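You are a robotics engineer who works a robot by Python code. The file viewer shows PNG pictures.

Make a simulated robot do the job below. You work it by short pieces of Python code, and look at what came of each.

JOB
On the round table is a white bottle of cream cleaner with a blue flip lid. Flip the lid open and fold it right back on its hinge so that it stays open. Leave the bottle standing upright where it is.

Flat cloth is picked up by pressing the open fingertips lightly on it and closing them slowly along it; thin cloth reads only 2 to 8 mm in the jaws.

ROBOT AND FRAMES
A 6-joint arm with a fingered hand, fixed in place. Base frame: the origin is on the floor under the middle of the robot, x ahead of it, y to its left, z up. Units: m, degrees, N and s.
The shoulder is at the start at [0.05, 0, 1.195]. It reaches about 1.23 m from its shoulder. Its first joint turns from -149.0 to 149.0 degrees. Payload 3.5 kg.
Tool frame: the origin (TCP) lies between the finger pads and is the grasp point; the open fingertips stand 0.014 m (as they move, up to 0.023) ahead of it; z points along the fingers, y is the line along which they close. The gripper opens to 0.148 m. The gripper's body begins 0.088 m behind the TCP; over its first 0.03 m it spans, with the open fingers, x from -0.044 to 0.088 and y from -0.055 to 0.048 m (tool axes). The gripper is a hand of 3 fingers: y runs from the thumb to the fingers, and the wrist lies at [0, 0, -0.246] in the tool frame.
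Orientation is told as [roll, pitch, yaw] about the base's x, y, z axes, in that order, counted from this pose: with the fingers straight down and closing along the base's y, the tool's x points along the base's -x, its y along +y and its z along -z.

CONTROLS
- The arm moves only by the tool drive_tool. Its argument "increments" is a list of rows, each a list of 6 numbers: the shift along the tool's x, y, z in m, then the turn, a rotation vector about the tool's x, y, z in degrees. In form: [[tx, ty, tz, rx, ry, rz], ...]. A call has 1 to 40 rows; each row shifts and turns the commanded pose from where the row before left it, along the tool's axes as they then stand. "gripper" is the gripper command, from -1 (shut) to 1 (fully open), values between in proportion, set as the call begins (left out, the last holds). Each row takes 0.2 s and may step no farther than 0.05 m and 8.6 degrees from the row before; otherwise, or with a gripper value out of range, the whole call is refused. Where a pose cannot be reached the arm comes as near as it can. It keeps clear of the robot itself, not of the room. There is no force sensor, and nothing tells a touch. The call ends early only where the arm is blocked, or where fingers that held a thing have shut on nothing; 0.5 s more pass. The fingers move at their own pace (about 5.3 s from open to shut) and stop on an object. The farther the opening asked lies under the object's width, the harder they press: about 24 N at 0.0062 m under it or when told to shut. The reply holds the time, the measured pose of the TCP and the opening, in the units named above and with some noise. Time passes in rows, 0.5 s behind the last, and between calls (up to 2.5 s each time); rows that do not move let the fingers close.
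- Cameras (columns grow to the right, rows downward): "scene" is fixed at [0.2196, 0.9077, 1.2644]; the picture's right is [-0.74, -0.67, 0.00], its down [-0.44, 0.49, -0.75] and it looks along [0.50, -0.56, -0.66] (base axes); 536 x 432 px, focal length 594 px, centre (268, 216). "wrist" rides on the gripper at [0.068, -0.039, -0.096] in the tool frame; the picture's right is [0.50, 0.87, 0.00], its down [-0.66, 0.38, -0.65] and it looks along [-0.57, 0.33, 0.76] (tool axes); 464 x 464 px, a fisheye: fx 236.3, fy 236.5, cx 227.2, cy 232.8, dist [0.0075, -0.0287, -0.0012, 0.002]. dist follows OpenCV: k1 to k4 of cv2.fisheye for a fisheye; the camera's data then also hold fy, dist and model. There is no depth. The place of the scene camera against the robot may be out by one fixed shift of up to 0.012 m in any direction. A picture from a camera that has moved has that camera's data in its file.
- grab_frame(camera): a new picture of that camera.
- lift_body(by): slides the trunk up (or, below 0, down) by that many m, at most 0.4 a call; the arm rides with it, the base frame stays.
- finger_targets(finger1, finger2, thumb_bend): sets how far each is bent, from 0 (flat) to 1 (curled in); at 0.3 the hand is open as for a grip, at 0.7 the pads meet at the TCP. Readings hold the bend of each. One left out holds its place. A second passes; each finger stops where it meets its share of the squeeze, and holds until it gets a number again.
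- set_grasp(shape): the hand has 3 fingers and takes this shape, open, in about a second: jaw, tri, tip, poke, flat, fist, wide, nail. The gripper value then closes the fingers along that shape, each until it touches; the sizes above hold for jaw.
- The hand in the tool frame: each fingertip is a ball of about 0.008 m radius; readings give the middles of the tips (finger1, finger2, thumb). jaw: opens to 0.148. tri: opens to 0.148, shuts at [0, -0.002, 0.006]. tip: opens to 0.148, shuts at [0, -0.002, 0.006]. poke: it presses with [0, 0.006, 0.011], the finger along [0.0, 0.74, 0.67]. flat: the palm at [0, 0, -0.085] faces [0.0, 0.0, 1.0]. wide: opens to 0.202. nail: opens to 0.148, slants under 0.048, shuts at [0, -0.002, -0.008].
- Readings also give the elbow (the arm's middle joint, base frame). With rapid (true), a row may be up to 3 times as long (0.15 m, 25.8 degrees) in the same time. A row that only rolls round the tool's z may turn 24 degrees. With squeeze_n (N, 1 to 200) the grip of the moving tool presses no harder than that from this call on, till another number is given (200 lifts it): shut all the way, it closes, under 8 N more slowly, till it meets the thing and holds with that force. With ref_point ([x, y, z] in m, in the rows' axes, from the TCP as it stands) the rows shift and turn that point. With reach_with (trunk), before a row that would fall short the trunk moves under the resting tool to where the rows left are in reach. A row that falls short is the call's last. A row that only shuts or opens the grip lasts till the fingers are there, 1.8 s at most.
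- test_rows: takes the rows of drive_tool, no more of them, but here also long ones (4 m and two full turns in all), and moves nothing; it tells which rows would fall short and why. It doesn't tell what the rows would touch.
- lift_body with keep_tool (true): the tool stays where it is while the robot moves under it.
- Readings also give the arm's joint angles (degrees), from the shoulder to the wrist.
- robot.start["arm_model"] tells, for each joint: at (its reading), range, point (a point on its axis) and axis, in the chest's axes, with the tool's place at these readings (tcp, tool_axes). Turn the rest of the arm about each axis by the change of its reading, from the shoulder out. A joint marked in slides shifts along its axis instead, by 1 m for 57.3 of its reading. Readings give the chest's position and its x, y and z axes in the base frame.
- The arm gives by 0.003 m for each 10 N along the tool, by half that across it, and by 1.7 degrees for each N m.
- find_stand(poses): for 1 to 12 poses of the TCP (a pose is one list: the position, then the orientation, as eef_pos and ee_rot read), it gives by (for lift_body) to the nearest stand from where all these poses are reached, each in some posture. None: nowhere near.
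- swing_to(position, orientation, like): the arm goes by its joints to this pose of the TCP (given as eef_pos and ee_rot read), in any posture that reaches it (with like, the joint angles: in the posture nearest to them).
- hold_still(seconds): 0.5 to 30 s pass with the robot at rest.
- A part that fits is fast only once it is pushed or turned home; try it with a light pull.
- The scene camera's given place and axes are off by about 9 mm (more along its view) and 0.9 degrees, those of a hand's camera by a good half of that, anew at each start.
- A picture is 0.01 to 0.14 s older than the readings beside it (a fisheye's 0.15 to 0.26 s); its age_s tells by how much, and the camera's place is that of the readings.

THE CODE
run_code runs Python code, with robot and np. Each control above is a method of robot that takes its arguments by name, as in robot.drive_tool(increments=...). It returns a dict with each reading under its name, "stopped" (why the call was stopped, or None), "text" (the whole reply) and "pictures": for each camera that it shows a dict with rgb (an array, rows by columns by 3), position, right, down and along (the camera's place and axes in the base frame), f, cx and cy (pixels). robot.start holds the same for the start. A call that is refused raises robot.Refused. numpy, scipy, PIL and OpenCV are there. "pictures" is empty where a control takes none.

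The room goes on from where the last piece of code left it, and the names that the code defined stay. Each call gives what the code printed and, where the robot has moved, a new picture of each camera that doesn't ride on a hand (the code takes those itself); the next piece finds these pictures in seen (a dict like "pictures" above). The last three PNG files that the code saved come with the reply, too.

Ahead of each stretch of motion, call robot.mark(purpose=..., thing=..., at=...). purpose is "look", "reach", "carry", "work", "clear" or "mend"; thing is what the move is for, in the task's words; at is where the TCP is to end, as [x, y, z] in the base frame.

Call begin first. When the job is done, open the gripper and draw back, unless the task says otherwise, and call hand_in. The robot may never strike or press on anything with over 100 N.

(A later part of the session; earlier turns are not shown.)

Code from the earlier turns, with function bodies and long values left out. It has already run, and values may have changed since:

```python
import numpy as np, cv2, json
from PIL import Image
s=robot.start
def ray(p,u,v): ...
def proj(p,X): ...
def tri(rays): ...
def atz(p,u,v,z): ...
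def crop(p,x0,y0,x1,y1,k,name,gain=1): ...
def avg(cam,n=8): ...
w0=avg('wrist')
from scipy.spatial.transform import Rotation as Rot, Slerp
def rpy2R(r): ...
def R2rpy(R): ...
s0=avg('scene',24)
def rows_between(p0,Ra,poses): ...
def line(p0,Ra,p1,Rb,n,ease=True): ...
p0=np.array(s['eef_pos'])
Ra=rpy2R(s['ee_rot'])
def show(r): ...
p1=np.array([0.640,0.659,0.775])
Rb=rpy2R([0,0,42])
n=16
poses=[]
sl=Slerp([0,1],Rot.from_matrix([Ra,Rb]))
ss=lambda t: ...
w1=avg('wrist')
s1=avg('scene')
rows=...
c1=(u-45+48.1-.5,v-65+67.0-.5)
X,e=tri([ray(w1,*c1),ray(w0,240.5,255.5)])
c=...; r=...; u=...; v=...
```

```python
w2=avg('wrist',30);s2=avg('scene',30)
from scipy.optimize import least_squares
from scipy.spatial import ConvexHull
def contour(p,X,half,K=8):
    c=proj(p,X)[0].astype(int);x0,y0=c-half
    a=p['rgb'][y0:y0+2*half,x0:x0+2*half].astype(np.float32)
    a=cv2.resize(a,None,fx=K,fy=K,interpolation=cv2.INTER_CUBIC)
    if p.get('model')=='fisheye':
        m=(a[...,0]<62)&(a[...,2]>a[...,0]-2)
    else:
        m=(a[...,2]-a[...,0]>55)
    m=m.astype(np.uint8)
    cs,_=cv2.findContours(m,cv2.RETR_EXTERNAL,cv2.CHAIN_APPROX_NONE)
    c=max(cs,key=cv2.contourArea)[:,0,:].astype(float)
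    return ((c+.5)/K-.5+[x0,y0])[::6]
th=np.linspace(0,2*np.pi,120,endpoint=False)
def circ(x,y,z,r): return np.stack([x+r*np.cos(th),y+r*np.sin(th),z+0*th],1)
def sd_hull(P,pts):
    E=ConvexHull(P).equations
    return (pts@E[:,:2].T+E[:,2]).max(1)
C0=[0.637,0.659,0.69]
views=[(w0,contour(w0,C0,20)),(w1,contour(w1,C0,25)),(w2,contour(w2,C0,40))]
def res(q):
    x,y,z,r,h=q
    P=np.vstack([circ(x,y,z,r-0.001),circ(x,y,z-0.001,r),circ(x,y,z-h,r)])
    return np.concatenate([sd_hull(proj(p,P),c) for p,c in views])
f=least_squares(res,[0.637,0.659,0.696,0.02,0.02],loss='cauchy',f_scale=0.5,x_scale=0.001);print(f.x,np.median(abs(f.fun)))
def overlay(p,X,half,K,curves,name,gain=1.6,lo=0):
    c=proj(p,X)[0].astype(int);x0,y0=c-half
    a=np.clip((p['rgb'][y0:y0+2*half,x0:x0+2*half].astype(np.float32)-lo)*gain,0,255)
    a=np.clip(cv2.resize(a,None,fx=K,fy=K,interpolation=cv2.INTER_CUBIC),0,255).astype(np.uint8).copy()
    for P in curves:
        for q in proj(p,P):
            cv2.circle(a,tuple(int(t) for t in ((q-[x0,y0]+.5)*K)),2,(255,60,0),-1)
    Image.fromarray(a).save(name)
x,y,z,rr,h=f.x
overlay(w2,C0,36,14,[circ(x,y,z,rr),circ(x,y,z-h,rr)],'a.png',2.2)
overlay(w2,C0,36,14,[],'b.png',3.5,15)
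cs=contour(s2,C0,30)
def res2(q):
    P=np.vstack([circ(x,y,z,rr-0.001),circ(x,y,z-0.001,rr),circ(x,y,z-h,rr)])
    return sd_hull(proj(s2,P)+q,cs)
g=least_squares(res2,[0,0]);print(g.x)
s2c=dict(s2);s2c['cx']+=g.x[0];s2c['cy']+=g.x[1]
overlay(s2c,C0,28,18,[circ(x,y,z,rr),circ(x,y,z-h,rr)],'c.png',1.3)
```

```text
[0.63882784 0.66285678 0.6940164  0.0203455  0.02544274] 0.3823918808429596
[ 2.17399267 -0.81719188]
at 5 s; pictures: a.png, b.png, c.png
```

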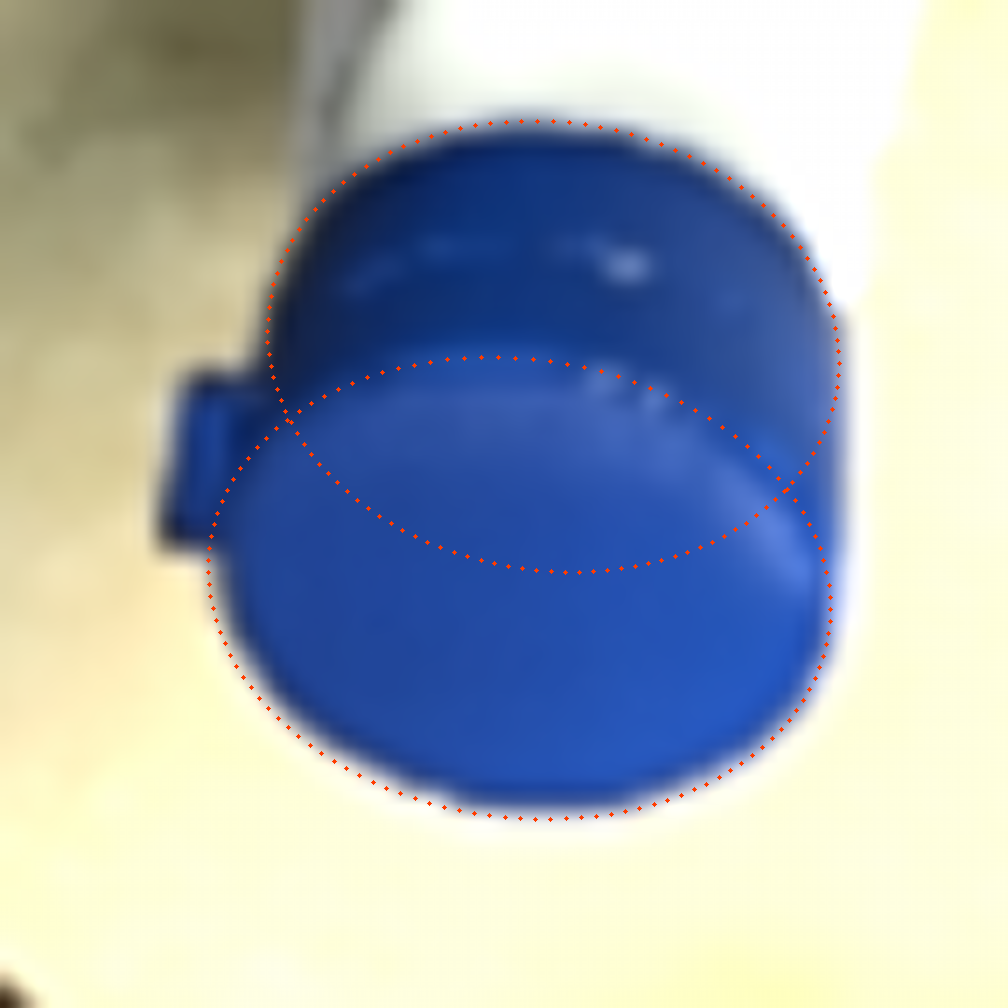

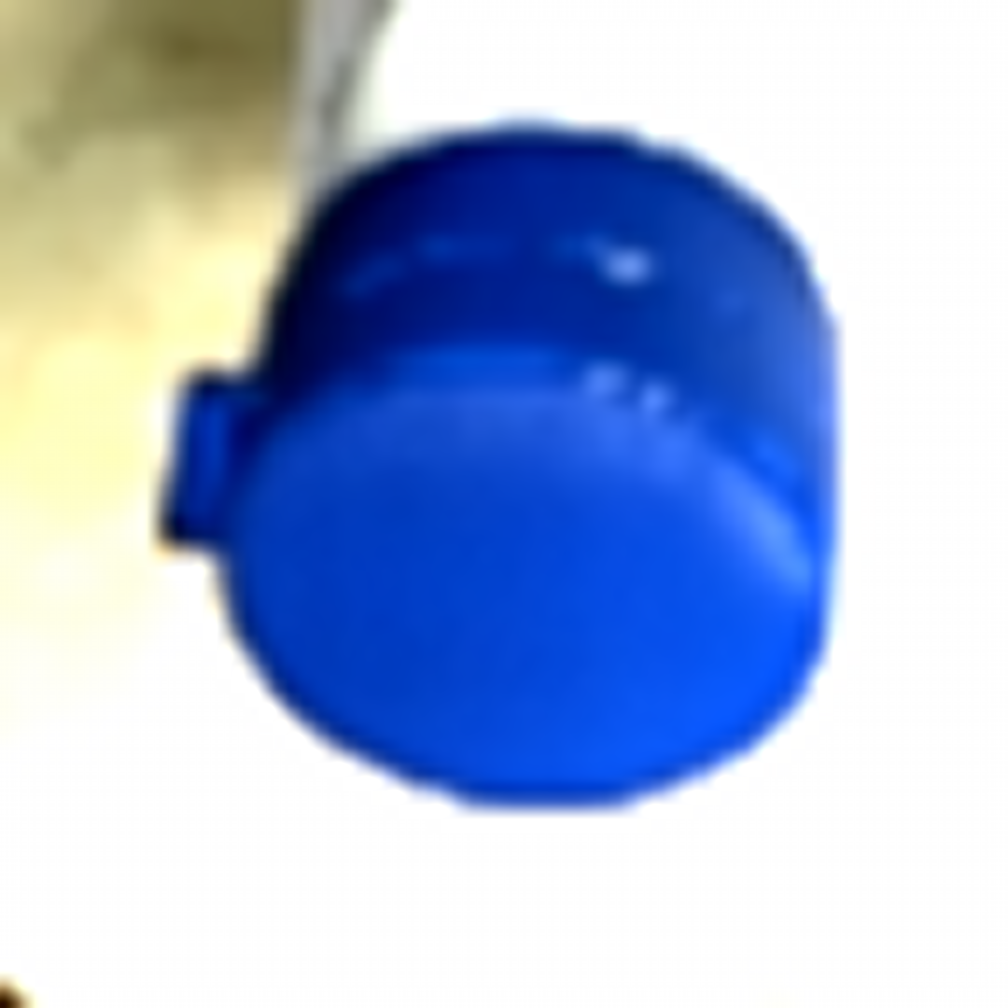

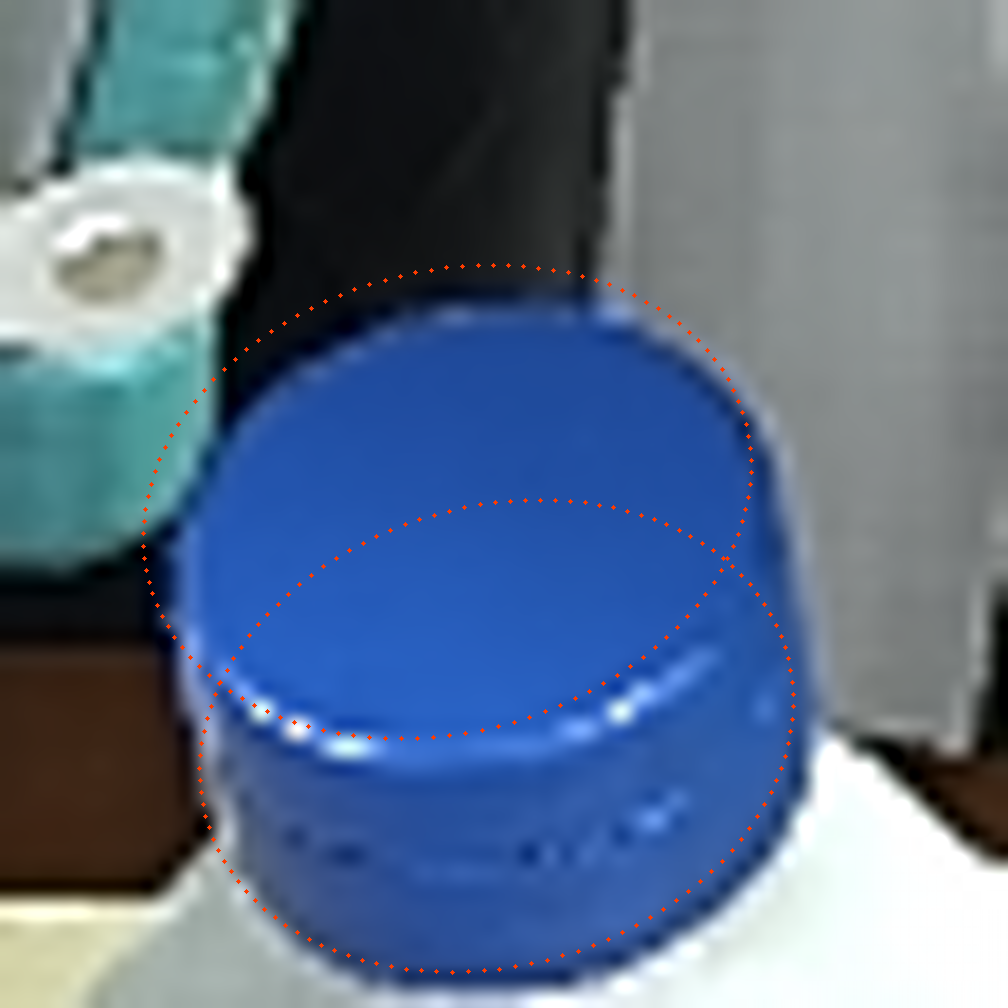

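```python
pc=np.array(r['eef_pos']);Rc=rpy2R(r['ee_rot'])
p1=np.array([0.6385,0.6625,pc[2]]);Rb=rpy2R([0,0,31.5])
rows=rows_between(pc,Rc,line(pc,Rc,p1,Rb,9))
t=robot.test_rows(increments=rows)['text'];print(t)
if t.startswith('every'):
    robot.mark(purpose='reach',thing='blue flip lid of the cream cleaner bottle',at=p1.tolist())
    r=robot.drive_tool(increments=rows,gripper=0.15);print(r['text'])
    r3=r
    w3=avg('wrist',16);s3=avg('scene',16)
    overlay(w3,C0,50,10,[],'a.png',2.2)
    crop(w3,0,0,464,464,2,'b.png',1.3)
```

```text
every row is in reach
fingertips at the last pose, as now bent (base frame): [[0.555, 0.66, 0.748], [0.676, 0.735, 0.748], [0.68, 0.593, 0.748]]
t: 6.9
eef_pos: [0.6366, 0.6634, 0.7546]
ee_rot: [0.1, 0.1, 31.8]
width: 0.0849
shape: jaw
bend: [0.47, 0.47, 0.47]
fingertips: [[0.0434, 0.0253, 0.006], [-0.0431, 0.0249, 0.006], [0.0005, -0.0504, 0.0061]]
joint angles: [-48.4, 0.0, 12.9, 12.7, 0.1, -90.1, -73.3]
elbow: [0.5737, 0.589, 1.0013]
joints allow a turn about the tool's z of: [240.0, -90.0]
trunk travel left (down, up): [-0.515, 0.455]
chest position: [0.0001, 0.0007, 0.9992]
chest axes: [[1.0, 0.0, 0.0], [0.0, 1.0, -0.0002], [0.0, 0.0002, 1.0]]
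at 7 s; pictures: scene, a.png, b.png
```

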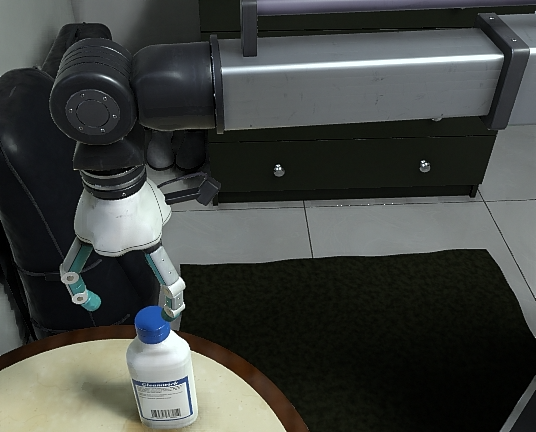

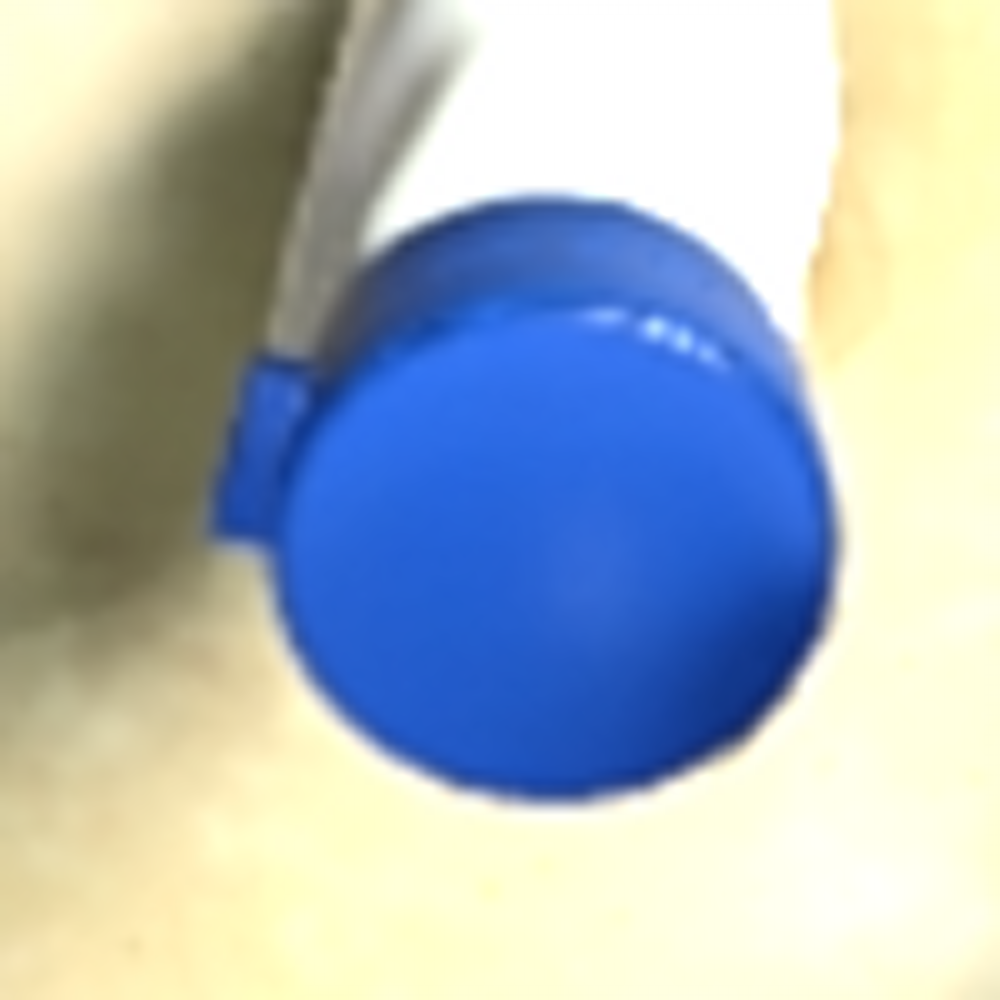

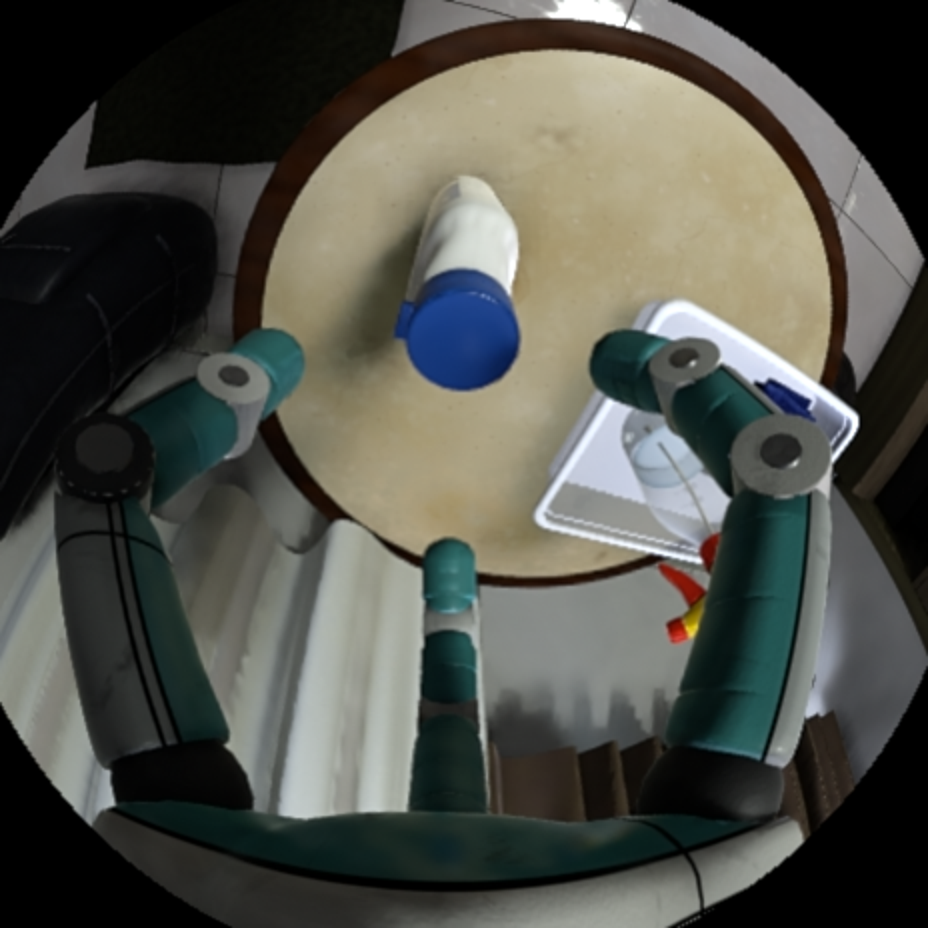

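```python
w3=avg('wrist',40)
def zoom(p,x0,y0,x1,y1,K,gain=1,lo=0,pts=(),ch=None):
    a=(p['rgb'][y0:y1,x0:x1].astype(np.float32)-lo)*gain
    if ch is not None: a=np.repeat(a[...,ch:ch+1],3,2)
    a=np.clip(cv2.resize(a,None,fx=K,fy=K,interpolation=cv2.INTER_CUBIC),0,255).astype(np.uint8).copy()
    for q in pts: cv2.circle(a,tuple(int(t) for t in ((np.array(q)-[x0,y0]+.5)*K)),1,(255,60,0),-1)
    return a
A=zoom(w3,190,144,215,176,20,2.2);B=zoom(w2,166,214,191,246,20,2.2)
A2=zoom(w3,190,144,215,176,20,3,40,ch=2);B2=zoom(w2,166,214,191,246,20,3,20,ch=2)
Image.fromarray(np.vstack([np.hstack([A,B]),np.hstack([A2,B2])])).save('a.png')
def tips(r): 
    return np.array(r['eef_pos'])+np.array(r['fingertips'])@rpy2R(r['ee_rot']).T
def ball(p,c,rad=0.008):
    d=c-p['position'];d/=np.linalg.norm(d);a=np.cross(d,[0,0,1]);a/=np.linalg.norm(a);b=np.cross(d,a)
    return c+rad*(np.outer(np.cos(th),a)+np.outer(np.sin(th),b))
pts=np.vstack([proj(w3,ball(w3,c)) for c in tips(r3)])
Image.fromarray(zoom(w3,90,120,370,330,4,1.6,pts=pts)).save('b.png')
print({k:v for k,v in w3.items() if k!='rgb'})
R3=rpy2R(r3['ee_rot']);print(R3.T@(w3['position']-r3['eef_pos']),[R3.T@w3[k] for k in ['right','down','along']])
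for i in range(4):
    q=robot.grab_frame(camera='wrist');print(q['text'],q['pictures']['wrist']['position'],q['pictures']['wrist']['along'])
```

```text
{'position': array([0.6017, 0.5951, 0.8508]), 'right': array([-8.804e-01,  4.742e-01,  5.000e-04]), 'down': array([0.3597, 0.6672, 0.6524]), 'along': array([ 0.3089,  0.5745, -0.7579]), 'f': 236.3, 'cx': 227.2, 'cy': 232.8, 'fy': 236.5, 'dist': array([ 0.0075, -0.0287, -0.0012,  0.002 ]), 'model': 'fisheye', 'age_s': 0.216}
[ 0.06582014 -0.03948915 -0.09615434] [array([0.4983632 , 0.86694903, 0.00188292]), array([-0.65615166,  0.37864248, -0.65288633]), array([-0.56658988,  0.32416515,  0.7574792 ])]
taken [0.6017 0.5951 0.8508] [ 0.3089  0.5745 -0.7579]
taken [0.6017 0.5951 0.8508] [ 0.3089  0.5745 -0.7579]
taken [0.6017 0.5951 0.8508] [ 0.3089  0.5745 -0.7579]
taken [0.6017 0.5951 0.8508] [ 0.3089  0.5745 -0.7579]
at 7 s; pictures: a.png, b.png
```

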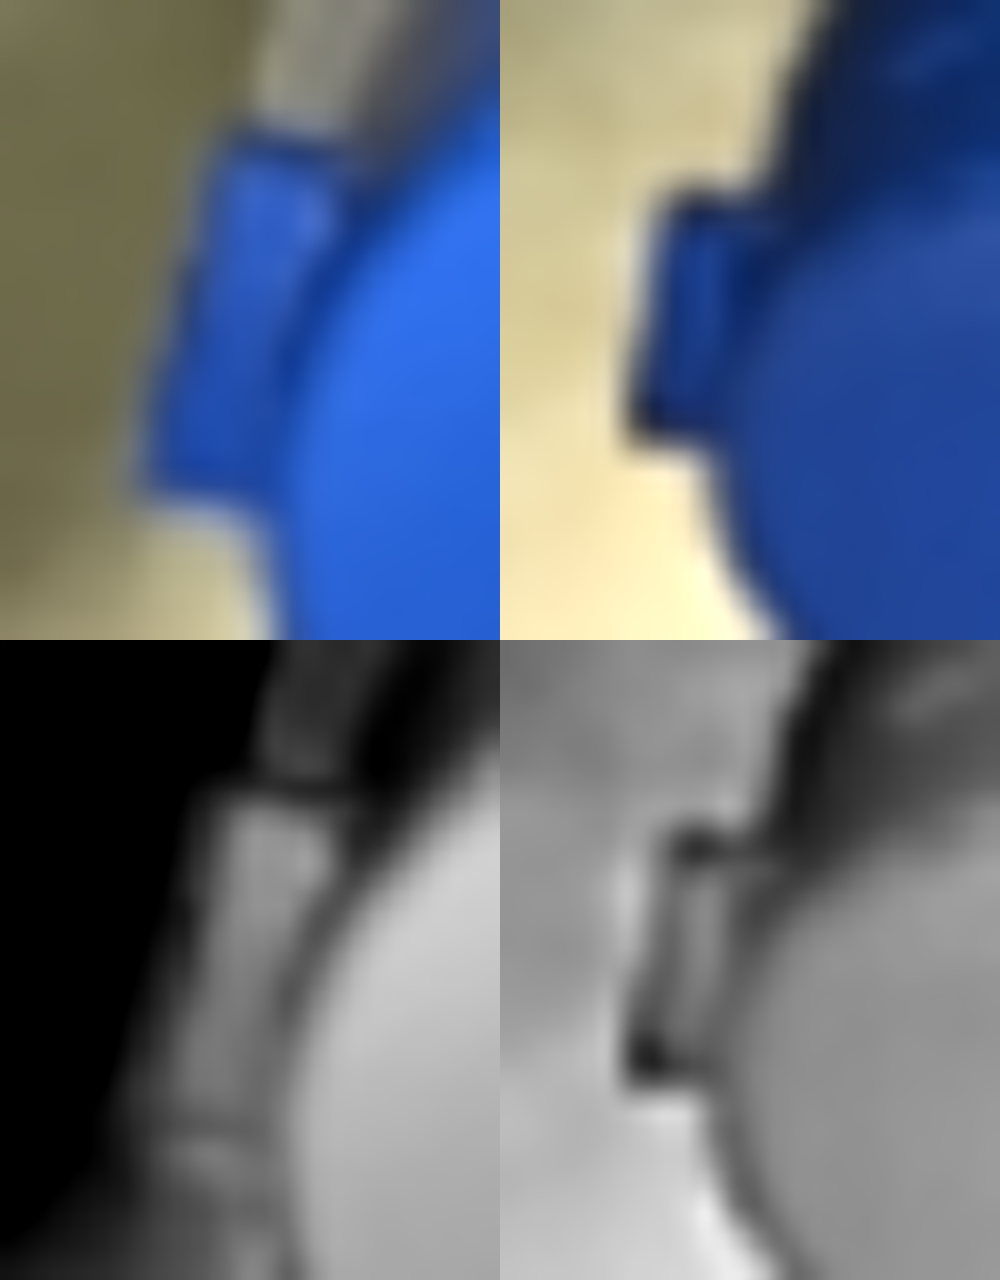

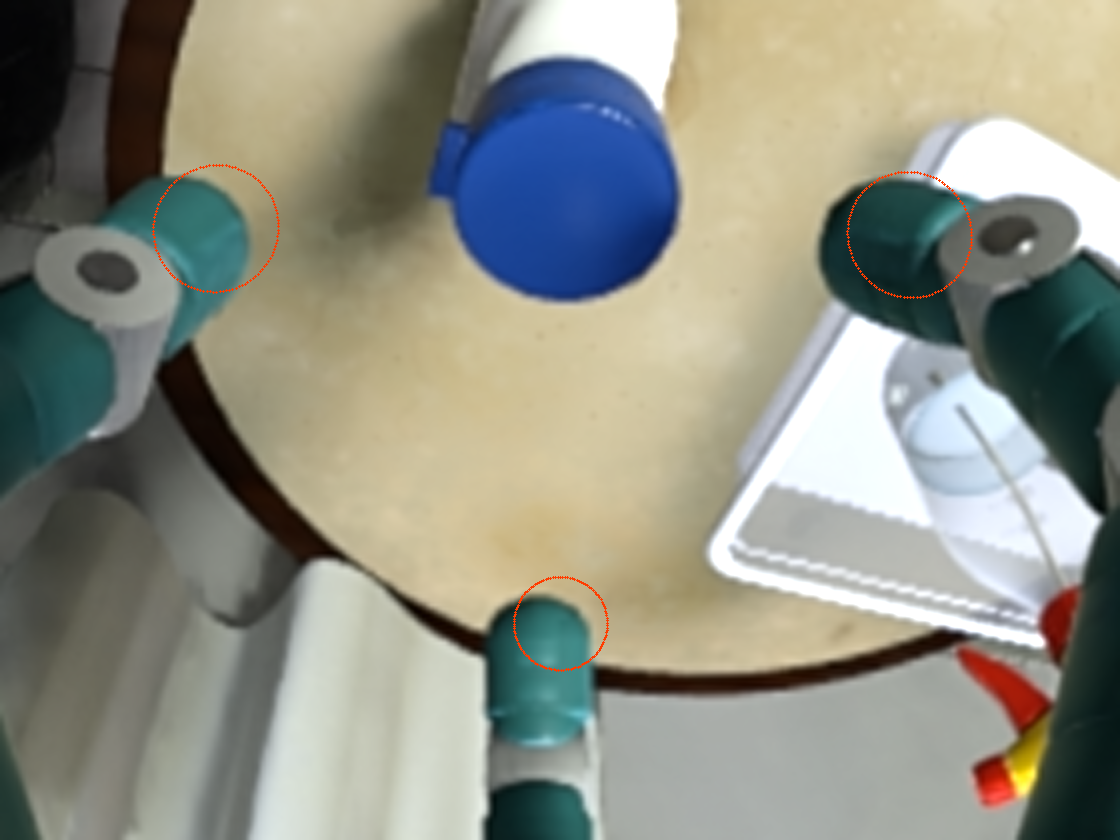

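```python
# nominal camera in tool frame
ca=np.radians(-30);cr=0.0785
CT=np.array([0.068,-0.0392,-0.096])
rt=np.array([0.5,0.866025,0]);al=np.array([-0.5667,0.3272,0.7562]);al/=np.linalg.norm(al);dn=np.cross(al,rt)
CR=np.stack([rt,dn,al],1)
def camR(p):
    M=np.stack([p['right'],p['down'],p['along']],1);U,_,V=np.linalg.svd(M);return U@V
def tool_from_cam(p):
    R=camR(p)@CR.T;return np.array(p['position'])-R@CT,R
for p in [w0,w1,w2,w3]:
    a,b=tool_from_cam(p);print(a.round(4),R2rpy(b).round(2))
def mkcam(p,pos,R,cal):
    q=dict(p);M=R@CR@Rot.from_rotvec(cal[3:6]).as_matrix()
    q['position']=pos+R@(CT+cal[:3]);q['right'],q['down'],q['along']=M.T;return q
def tipcontour(p,uv,dirv,half=24,K=8,ang=75):
    x0,y0=(np.array(uv)-half).astype(int)
    a=cv2.resize(p['rgb'][y0:y0+2*half,x0:x0+2*half].astype(np.float32),None,fx=K,fy=K,interpolation=cv2.INTER_CUBIC)
    m=((a[...,1]-a[...,0])/(a[...,1]+a[...,0]+10)>0.07).astype(np.uint8)
    cs,_=cv2.findContours(m,cv2.RETR_EXTERNAL,cv2.CHAIN_APPROX_NONE)
    c=max(cs,key=cv2.contourArea)[:,0,:].astype(float);c=(c+.5)/K-.5+[x0,y0]
    d=c-uv;n=np.linalg.norm(d,axis=1);dv=np.array(dirv)/np.linalg.norm(dirv)
    return c[(d@dv/n>np.cos(np.radians(ang)))&(n<half-3)][::8]
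tc=[(r3['fingertips'][0],tipcontour(w3,(310.5,180.5),(-1,-.35))),(r3['fingertips'][1],tipcontour(w3,(224.5,281),(0,-1))),(r3['fingertips'][2],tipcontour(w3,(136,180),(.8,-.7))),
    (s['fingertips'][0],tipcontour(w2,(367,157),(-.4,-1))),(s['fingertips'][1],tipcontour(w1,(224.5,307),(0,-1))),(s['fingertips'][2],tipcontour(w2,(83,156),(.6,-1)))]
def contour2(p,X,half,K=8):
    c=proj(p,X)[0].astype(int);x0,y0=c-half
    a=cv2.resize(p['rgb'][y0:y0+2*half,x0:x0+2*half].astype(np.float32),None,fx=K,fy=K,interpolation=cv2.INTER_CUBIC)
    m=((a[...,2]-a[...,0])>6).astype(np.uint8)
    cs,_=cv2.findContours(m,cv2.RETR_EXTERNAL,cv2.CHAIN_APPROX_NONE)
    c=max(cs,key=cv2.contourArea)[:,0,:].astype(float)
    from scipy.ndimage import map_coordinates,gaussian_filter1d
    cs_=gaussian_filter1d(c,16,axis=0,mode='wrap');t=np.roll(cs_,-1,0)-np.roll(cs_,1,0);nrm=np.stack([t[:,1],-t[:,0]],1);nrm/=np.linalg.norm(nrm,axis=1)[:,None]
    if np.mean(np.sum(nrm*(c-c.mean(0)),1))<0:nrm=-nrm
    out=[];ts=np.arange(-14,15)
    for q,nn in zip(cs_[::12],nrm[::12]):
        P=q+ts[:,None]*nn;g=np.gradient(gaussian_filter1d(map_coordinates(a[...,0],[P[:,1],P[:,0]],order=1,mode='nearest'),2))
        out.append(P[np.argmax(g)])
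    return (np.array(out)+.5)/K-.5+[x0,y0]
views=[(w0,contour2(w0,C0,20)),(w1,contour2(w1,C0,25)),(w2,contour2(w2,C0,40)),(w3,contour2(w3,C0,48))]
def capP(x,y,z,r,h): return np.vstack([circ(x,y,z,r-0.0015),circ(x,y,z-0.0015,r),circ(x,y,z-h,r)])
def cams(q):
    out=[]
    for i,(p,c) in enumerate(views):
        pos,R=tool_from_cam(p);e=q[12+6*i:18+6*i]
        out.append(mkcam(p,pos+e[:3],R@Rot.from_rotvec(e[3:]).as_matrix(),q[:6]))
    return out
def res(q):
    out=[q[:3]/0.003*.5,q[3:6]/0.006*.5]
    tcam=mkcam(w3,np.zeros(3),np.eye(3),q[:6])
    for c,pts in tc: out.append(0.35*sd_hull(proj(tcam,ball(tcam,np.array(c),q[11])),pts))
    P=capP(*q[6:11])
    for i,(cm,(p,c)) in enumerate(zip(cams(q),views)):
        e=q[12+6*i:18+6*i];d=sd_hull(proj(cm,P),c)
        out+= [0.5*np.sign(d)*np.sqrt(np.log1p((d/.4)**2))*.4,e[:3]/0.0007*.5,e[3:]/0.002*.5]
    return np.concatenate(out)
q0=np.r_[np.zeros(6),f.x,0.008,np.zeros(6*len(views))];q0[:2]=[0.0015,0.003];q0[6:8]+=[-0.003,0.0015]
F=least_squares(res,q0,x_scale=0.001);q=F.x
print('cal',q[:3].round(4),np.degrees(q[3:6]).round(2),'cap',q[6:12].round(4),F.cost);print(q[12:].reshape(-1,6).round(4))
cm=cams(q);cal=q[:6];cap=q[6:11]
n3=[(190+222/20-.5,144+143/20-.5),(190+138/20-.5,144+492/20-.5)]
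n2=[(166+158/20-.5,214+200/20-.5),(166+122/20-.5,214+442/20-.5)]
for a,b in zip(n3,n2):
    X,e=tri([ray(cm[3],*a),ray(cm[2],*b)]);d=X-cap[:3];print(X.round(4),np.round(e,4),d.round(4),np.degrees(np.arctan2(d[1],d[0])),np.hypot(*d[:2]))
tcam=mkcam(w3,np.zeros(3),np.eye(3),cal)
pts=np.vstack([proj(tcam,ball(tcam,np.array(c),q[11])) for c in r3['fingertips']]+[proj(cm[3],capP(*cap))])
Image.fromarray(zoom(w3,90,120,370,330,4,1.6,pts=pts)).save('b.png')
overlay(cm[2],cap[:3],40,12,[capP(*cap),circ(cap[0],cap[1],cap[2]-0.012,cap[3])],'a.png',2.4)
```

```text
[0.4078 0.4924 0.9509] [-0.04 -0.06 -0.05]
[0.5823 0.6182 0.9505] [ 0.21 -0.17 31.51]
[0.5835 0.6176 0.7553] [ 0.12 -0.17 31.43]
[0.6388 0.664  0.7546] [-0.05  0.15 31.69]
cal [-0.0015  0.0031  0.0046] [ 0.88 -0.1  -0.39] cap [0.6328 0.6585 0.6978 0.0197 0.0235 0.0093] 15.721986438566649
[[-0.0005  0.0004 -0.0001 -0.0008  0.0012 -0.0014]
 [-0.0007  0.0001 -0.0001 -0.0009  0.0012 -0.0002]
 [ 0.0005  0.0007  0.001  -0.0002 -0.001  -0.0001]
 [ 0.0007 -0.0012 -0.0008  0.0008 -0.0001 -0.0001]]
[0.645  0.6376 0.6911] [0. 0.] [ 0.0123 -0.0208 -0.0067] -59.50059646966907 0.02416975827162177
[0.6542 0.6473 0.692 ] [0.0001 0.0001] [ 0.0214 -0.0111 -0.0057] -27.474485029672742 0.024141853279033693
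at 7 s; pictures: b.png, a.png
```

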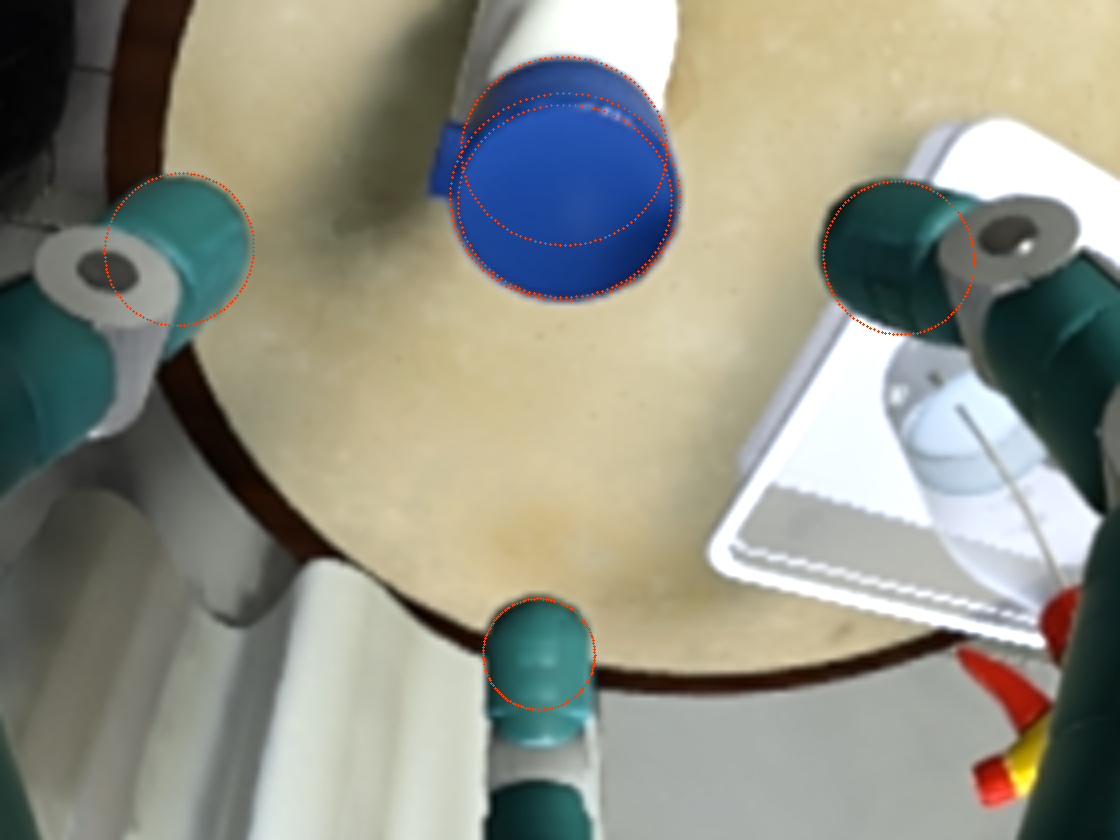

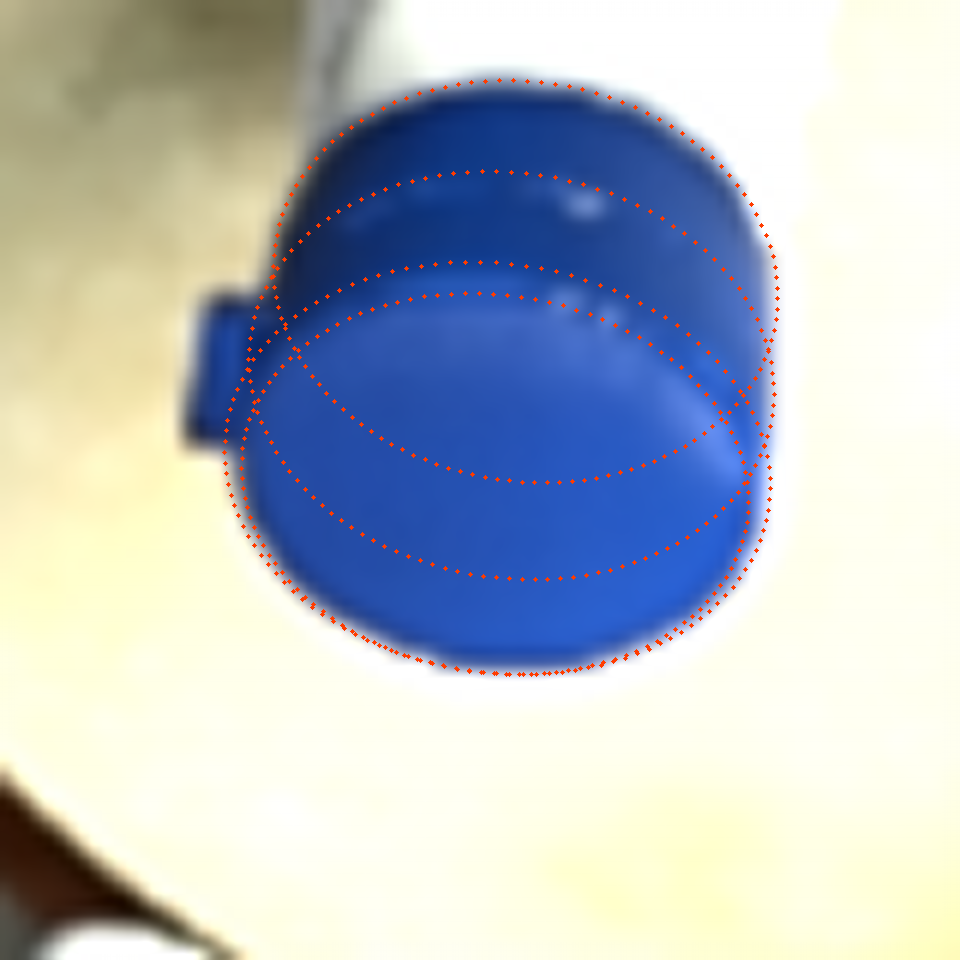

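```python
ims=[]
S=[s0,s1,s2,s3];W=[w0,w1,w2,w3];FT=[s['fingertips']]*3+[r3['fingertips']]
for sp,wp,ft in zip(S,W,FT):
    pos,R=tool_from_cam(wp);T=pos+np.array(ft)@R.T;row=[]
    for c in T[:2]:
        uv=proj(sp,c)[0];x0,y0=(uv-25).astype(int);print(uv.round(1),x0,y0)
        row.append(zoom(sp,x0,y0,x0+50,y0+50,6,1.3,pts=proj(sp,ball(sp,c))[::3]))
    ims.append(np.vstack(row))
Image.fromarray(np.hstack(ims)).save('a.png')
Image.fromarray(zoom(s3,50,230,200,350,7,1.3)).save('b.png')
pts=np.vstack([c for _,c in tc[:3]])
A=zoom(w3,95,155,175,235,6,1.8,pts=pts);B=zoom(w3,285,155,365,235,6,1.8,pts=pts)
pts=np.vstack([c for _,c in tc[3:]]+[proj(tcam,ball(tcam,np.array(c),0.008))[::4] for c in s['fingertips']])
A2=zoom(w2,35,130,115,210,6,1.8,pts=pts);B2=zoom(w2,335,130,415,210,6,1.8,pts=pts)
Image.fromarray(np.vstack([np.hstack([A,B]),np.hstack([A2,B2])])).save('c.png')
```

```text
[469.8 221.7] 444 196
[331.  153.5] 306 128
[251.9 185.3] 226 160
[ 98.6 167.1] 73 142
[254.6 325.8] 229 300
[131.3 306.9] 106 281
[169.6 309.3] 144 284
[ 96.6 298.5] 71 273
at 7 s; pictures: a.png, b.png, c.png
```

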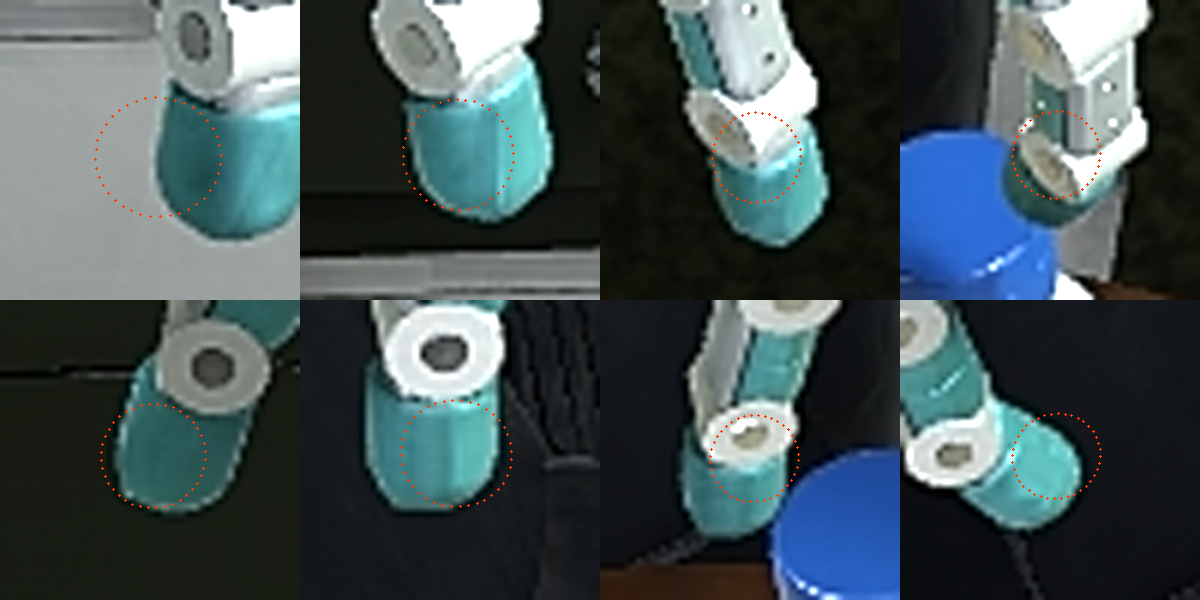

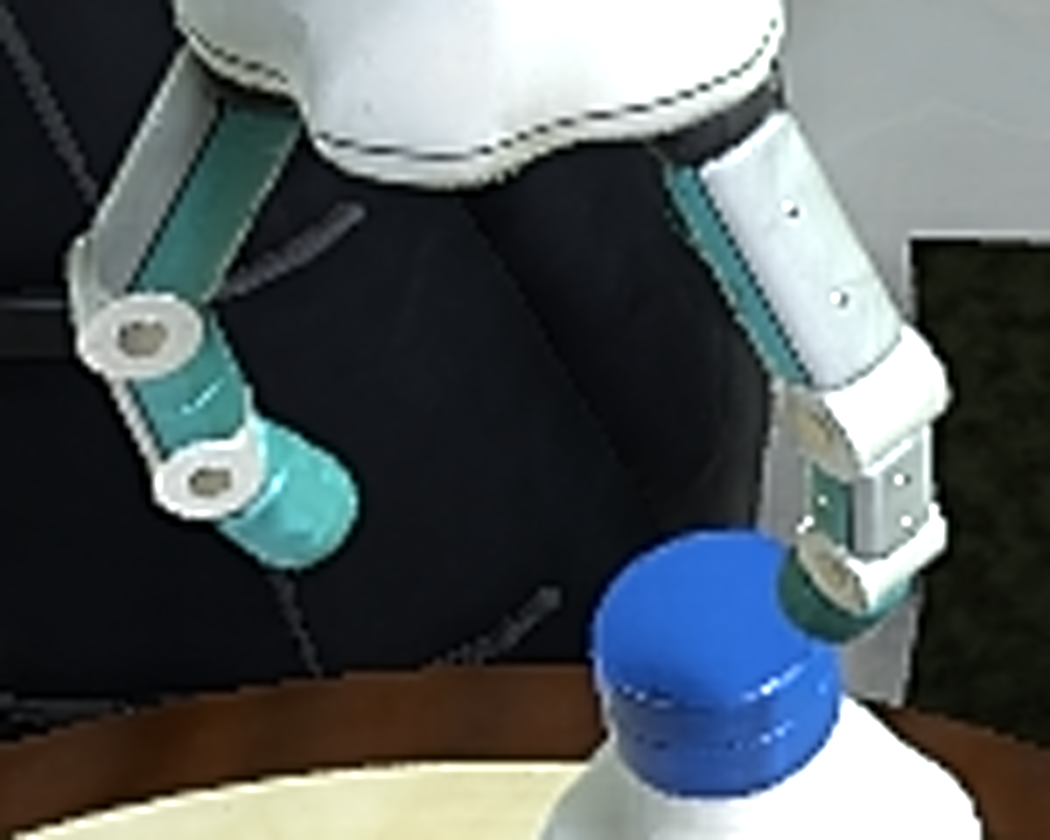

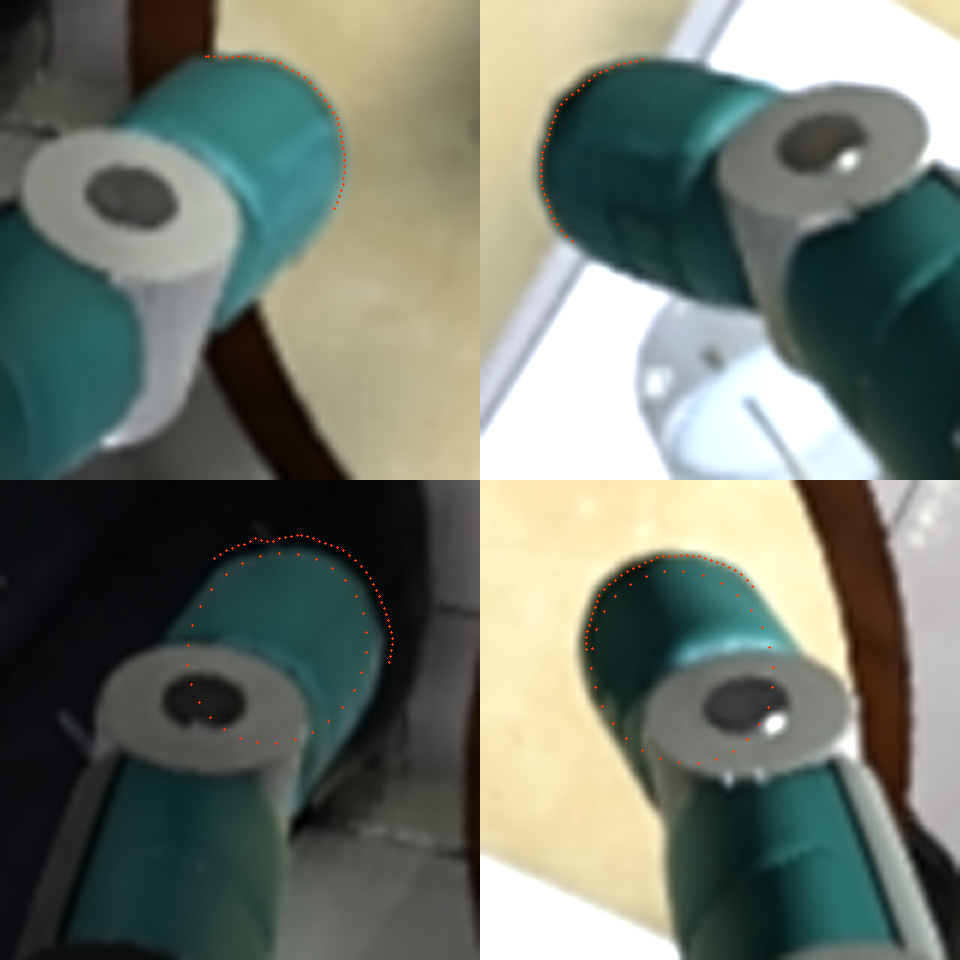

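```python
stips=[(0,0,(481.5,223.8)),(0,1,(334.8,153.3)),(1,0,(256.2,185.3)),(1,1,(94.5,166.5)),(2,0,(257.2,331.2)),(2,1,(128,311.8)),(3,0,(169.3,312.3)),(3,1,(92.2,301.8))]
# outline of the cap in the scene picture, picked in the 16x zoom
scap=np.array([(460,170),(380,180),(280,222),(200,300),(157,400),(165,500),(200,620),(230,700),(320,772),(420,787),(540,770),(640,705),(715,590),(722,500),(690,310),(620,218)])/16-.5+[125,295]
tc[5]=(tc[5][0],tc[5][1]-1.3*(tc[5][1]-[83,156])/np.linalg.norm(tc[5][1]-[83,156],axis=1)[:,None])
def scam(e,p=None):
    q=dict(s0 if p is None else p);M=camR(s0)@Rot.from_rotvec(e[3:]).as_matrix();q['position']=s0['position']+e[:3];q['right'],q['down'],q['along']=M.T;return q
def res_all(q):
    out=[res(q[:-6])];e=q[-6:];sc=scam(e)
    out+=[e[:3]/0.009*.5,e[3:]/0.01*.5]
    for i,j,uv in stips:
        pos,R=tool_from_cam(views[i][0]);ee=q[12+6*i:18+6*i]
        X=pos+ee[:3]+R@Rot.from_rotvec(ee[3:]).as_matrix()@np.array(FT[i][j]);out.append((proj(sc,X)[0]-uv)*0.7)
    out.append(0.7*sd_hull(proj(sc,capP(*q[6:11])),scap))
    return np.concatenate(out)
F2=least_squares(res_all,np.r_[q if len(q)==36 else F.x,np.zeros(6)],x_scale=0.001);q2=F2.x
print('cal',q2[:3].round(4),np.degrees(q2[3:6]).round(2),'cap',q2[6:12].round(4),F2.cost);print(q2[12:].reshape(-1,6).round(4))
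print(F2.fun[-32:].round(1))
print(np.sqrt(np.diag(np.linalg.inv(F2.jac.T@F2.jac)))[:12]*.5)
cm=cams(q2[:-6]);sc=scam(q2[-6:])
print('table mark',tri([ray(cm[1],246,93.5),ray(cm[2],256.5,107),ray(cm[3],275,68),ray(cm[0],247,168.5)]))
print('foot end',tri([ray(cm[2],217,128.5),ray(cm[0],236,189.5)]))
```

```text
cal [-0.0011  0.0032  0.0047] [ 0.74 -0.22 -0.24] cap [0.6322 0.6578 0.6997 0.0196 0.0236 0.0091] 16.718423336044236
[[ 0.0002  0.001  -0.0006 -0.0004  0.0021 -0.0015]
 [-0.0009 -0.0004  0.0002 -0.0009  0.0017 -0.0003]
 [ 0.0001  0.0009  0.001   0.0006 -0.0028 -0.0003]
 [ 0.0005 -0.0014 -0.0005  0.0008  0.0003 -0.0003]
 [ 0.0179 -0.0095 -0.0113 -0.0059  0.0084  0.0034]]
[ 0.3  0.1  0.3 -0.2 -0.4  0.   0.3  0.3 -1.1 -0.9 -0.4 -0.8 -0.4  0.1
  0.6 -0.1  0.4  0.5  0.4  0.1  0.1  0.3 -0.   0.   0.2 -0.   0.1 -0.2
 -0.3  0.1  0.2  0.3]
[0.00026585 0.00035475 0.00033444 0.00194167 0.00264019 0.00154738
 0.00058889 0.00058733 0.00089739 0.0001544  0.00066489 0.00012602]
table mark (array([0.53878406, 0.62721671, 0.47867859]), [np.float64(0.001415919040309159), np.float64(0.0012236499987771318), np.float64(0.0024607198595925825), np.float64(0.0003307758822757425)])
foot end (array([0.60876387, 0.63411177, 0.47685894]), [np.float64(0.0022527712976189206), np.float64(0.002252771297619014)])
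at 7 s; pictures: none, as the robot has not moved
```

```python
robot.mark(purpose='reach',thing='collar under the blue flip lid',at=[0.639,0.663,0.689])
r=robot.lift_body(by=-0.065);print(r['text']);r4=r
w4=avg('wrist',20);s4=avg('scene',16)
views.append((w4,contour2(w4,[0.6355,0.661,0.69],65)));FT.append(r4['fingertips'])
F3=least_squares(res_all,np.r_[q2[:-6],np.zeros(6),q2[-6:]],x_scale=0.001);q3=F3.x
print('cal',q3[:3].round(4),np.degrees(q3[3:6]).round(2),'cap',q3[6:12].round(4),F3.cost);print(q3[12:].reshape(-1,6).round(4))
cm=cams(q3[:-6]);sc=scam(q3[-6:]);cal=q3[:6];cap=q3[6:11]
a,b=tool_from_cam(w4);print(a,R2rpy(b))
overlay(cm[4],cap[:3]-[0,0,0.008],62,8,[capP(*cap)[::2]],'a.png',2.0)
crop(w4,0,0,464,464,2,'b.png',1.3)
Image.fromarray(zoom(s4,70,270,220,390,7,1.2)).save('c.png')
```

```text
t: 8.2
eef_pos: [0.6377, 0.6634, 0.6898]
ee_rot: [0.1, 0.1, 31.8]
width: 0.0851
shape: jaw
bend: [0.47, 0.47, 0.47]
fingertips: [[0.0434, 0.0253, 0.006], [-0.0431, 0.0249, 0.006], [0.0005, -0.0504, 0.0061]]
joint angles: [-48.4, 0.0, 12.9, 12.7, 0.1, -90.1, -73.3]
elbow: [0.5705, 0.5893, 0.9361]
trunk travel left (down, up): [-0.45, 0.52]
chest position: [0.0002, 0.0009, 0.9357]
chest axes: [[1.0, 0.0, 0.0], [0.0, 1.0, -0.0002], [0.0, 0.0002, 1.0]]
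cal [-0.0013  0.0029  0.0047] [ 0.72 -0.09 -0.19] cap [0.6314 0.6577 0.7016 0.0194 0.0245 0.0092] 21.94776406115697
[[ 0.0002  0.001  -0.0005 -0.0005  0.0016 -0.0013]
 [-0.0009 -0.0004  0.0002 -0.0008  0.0019 -0.0003]
 [-0.0002  0.001   0.0011  0.0001 -0.0025 -0.0007]
 [-0.0001 -0.0013  0.0003  0.0006  0.0006 -0.0003]
 [ 0.0009 -0.0002 -0.001   0.0001 -0.0001 -0.0001]
 [ 0.0179 -0.0081 -0.0119 -0.0036  0.0101  0.0028]]
[0.63891482 0.66334827 0.69037074] [1.02393925e-02 1.99572069e-01 3.17392873e+01]
at 8 s; pictures: scene, a.png, b.png, c.png
```

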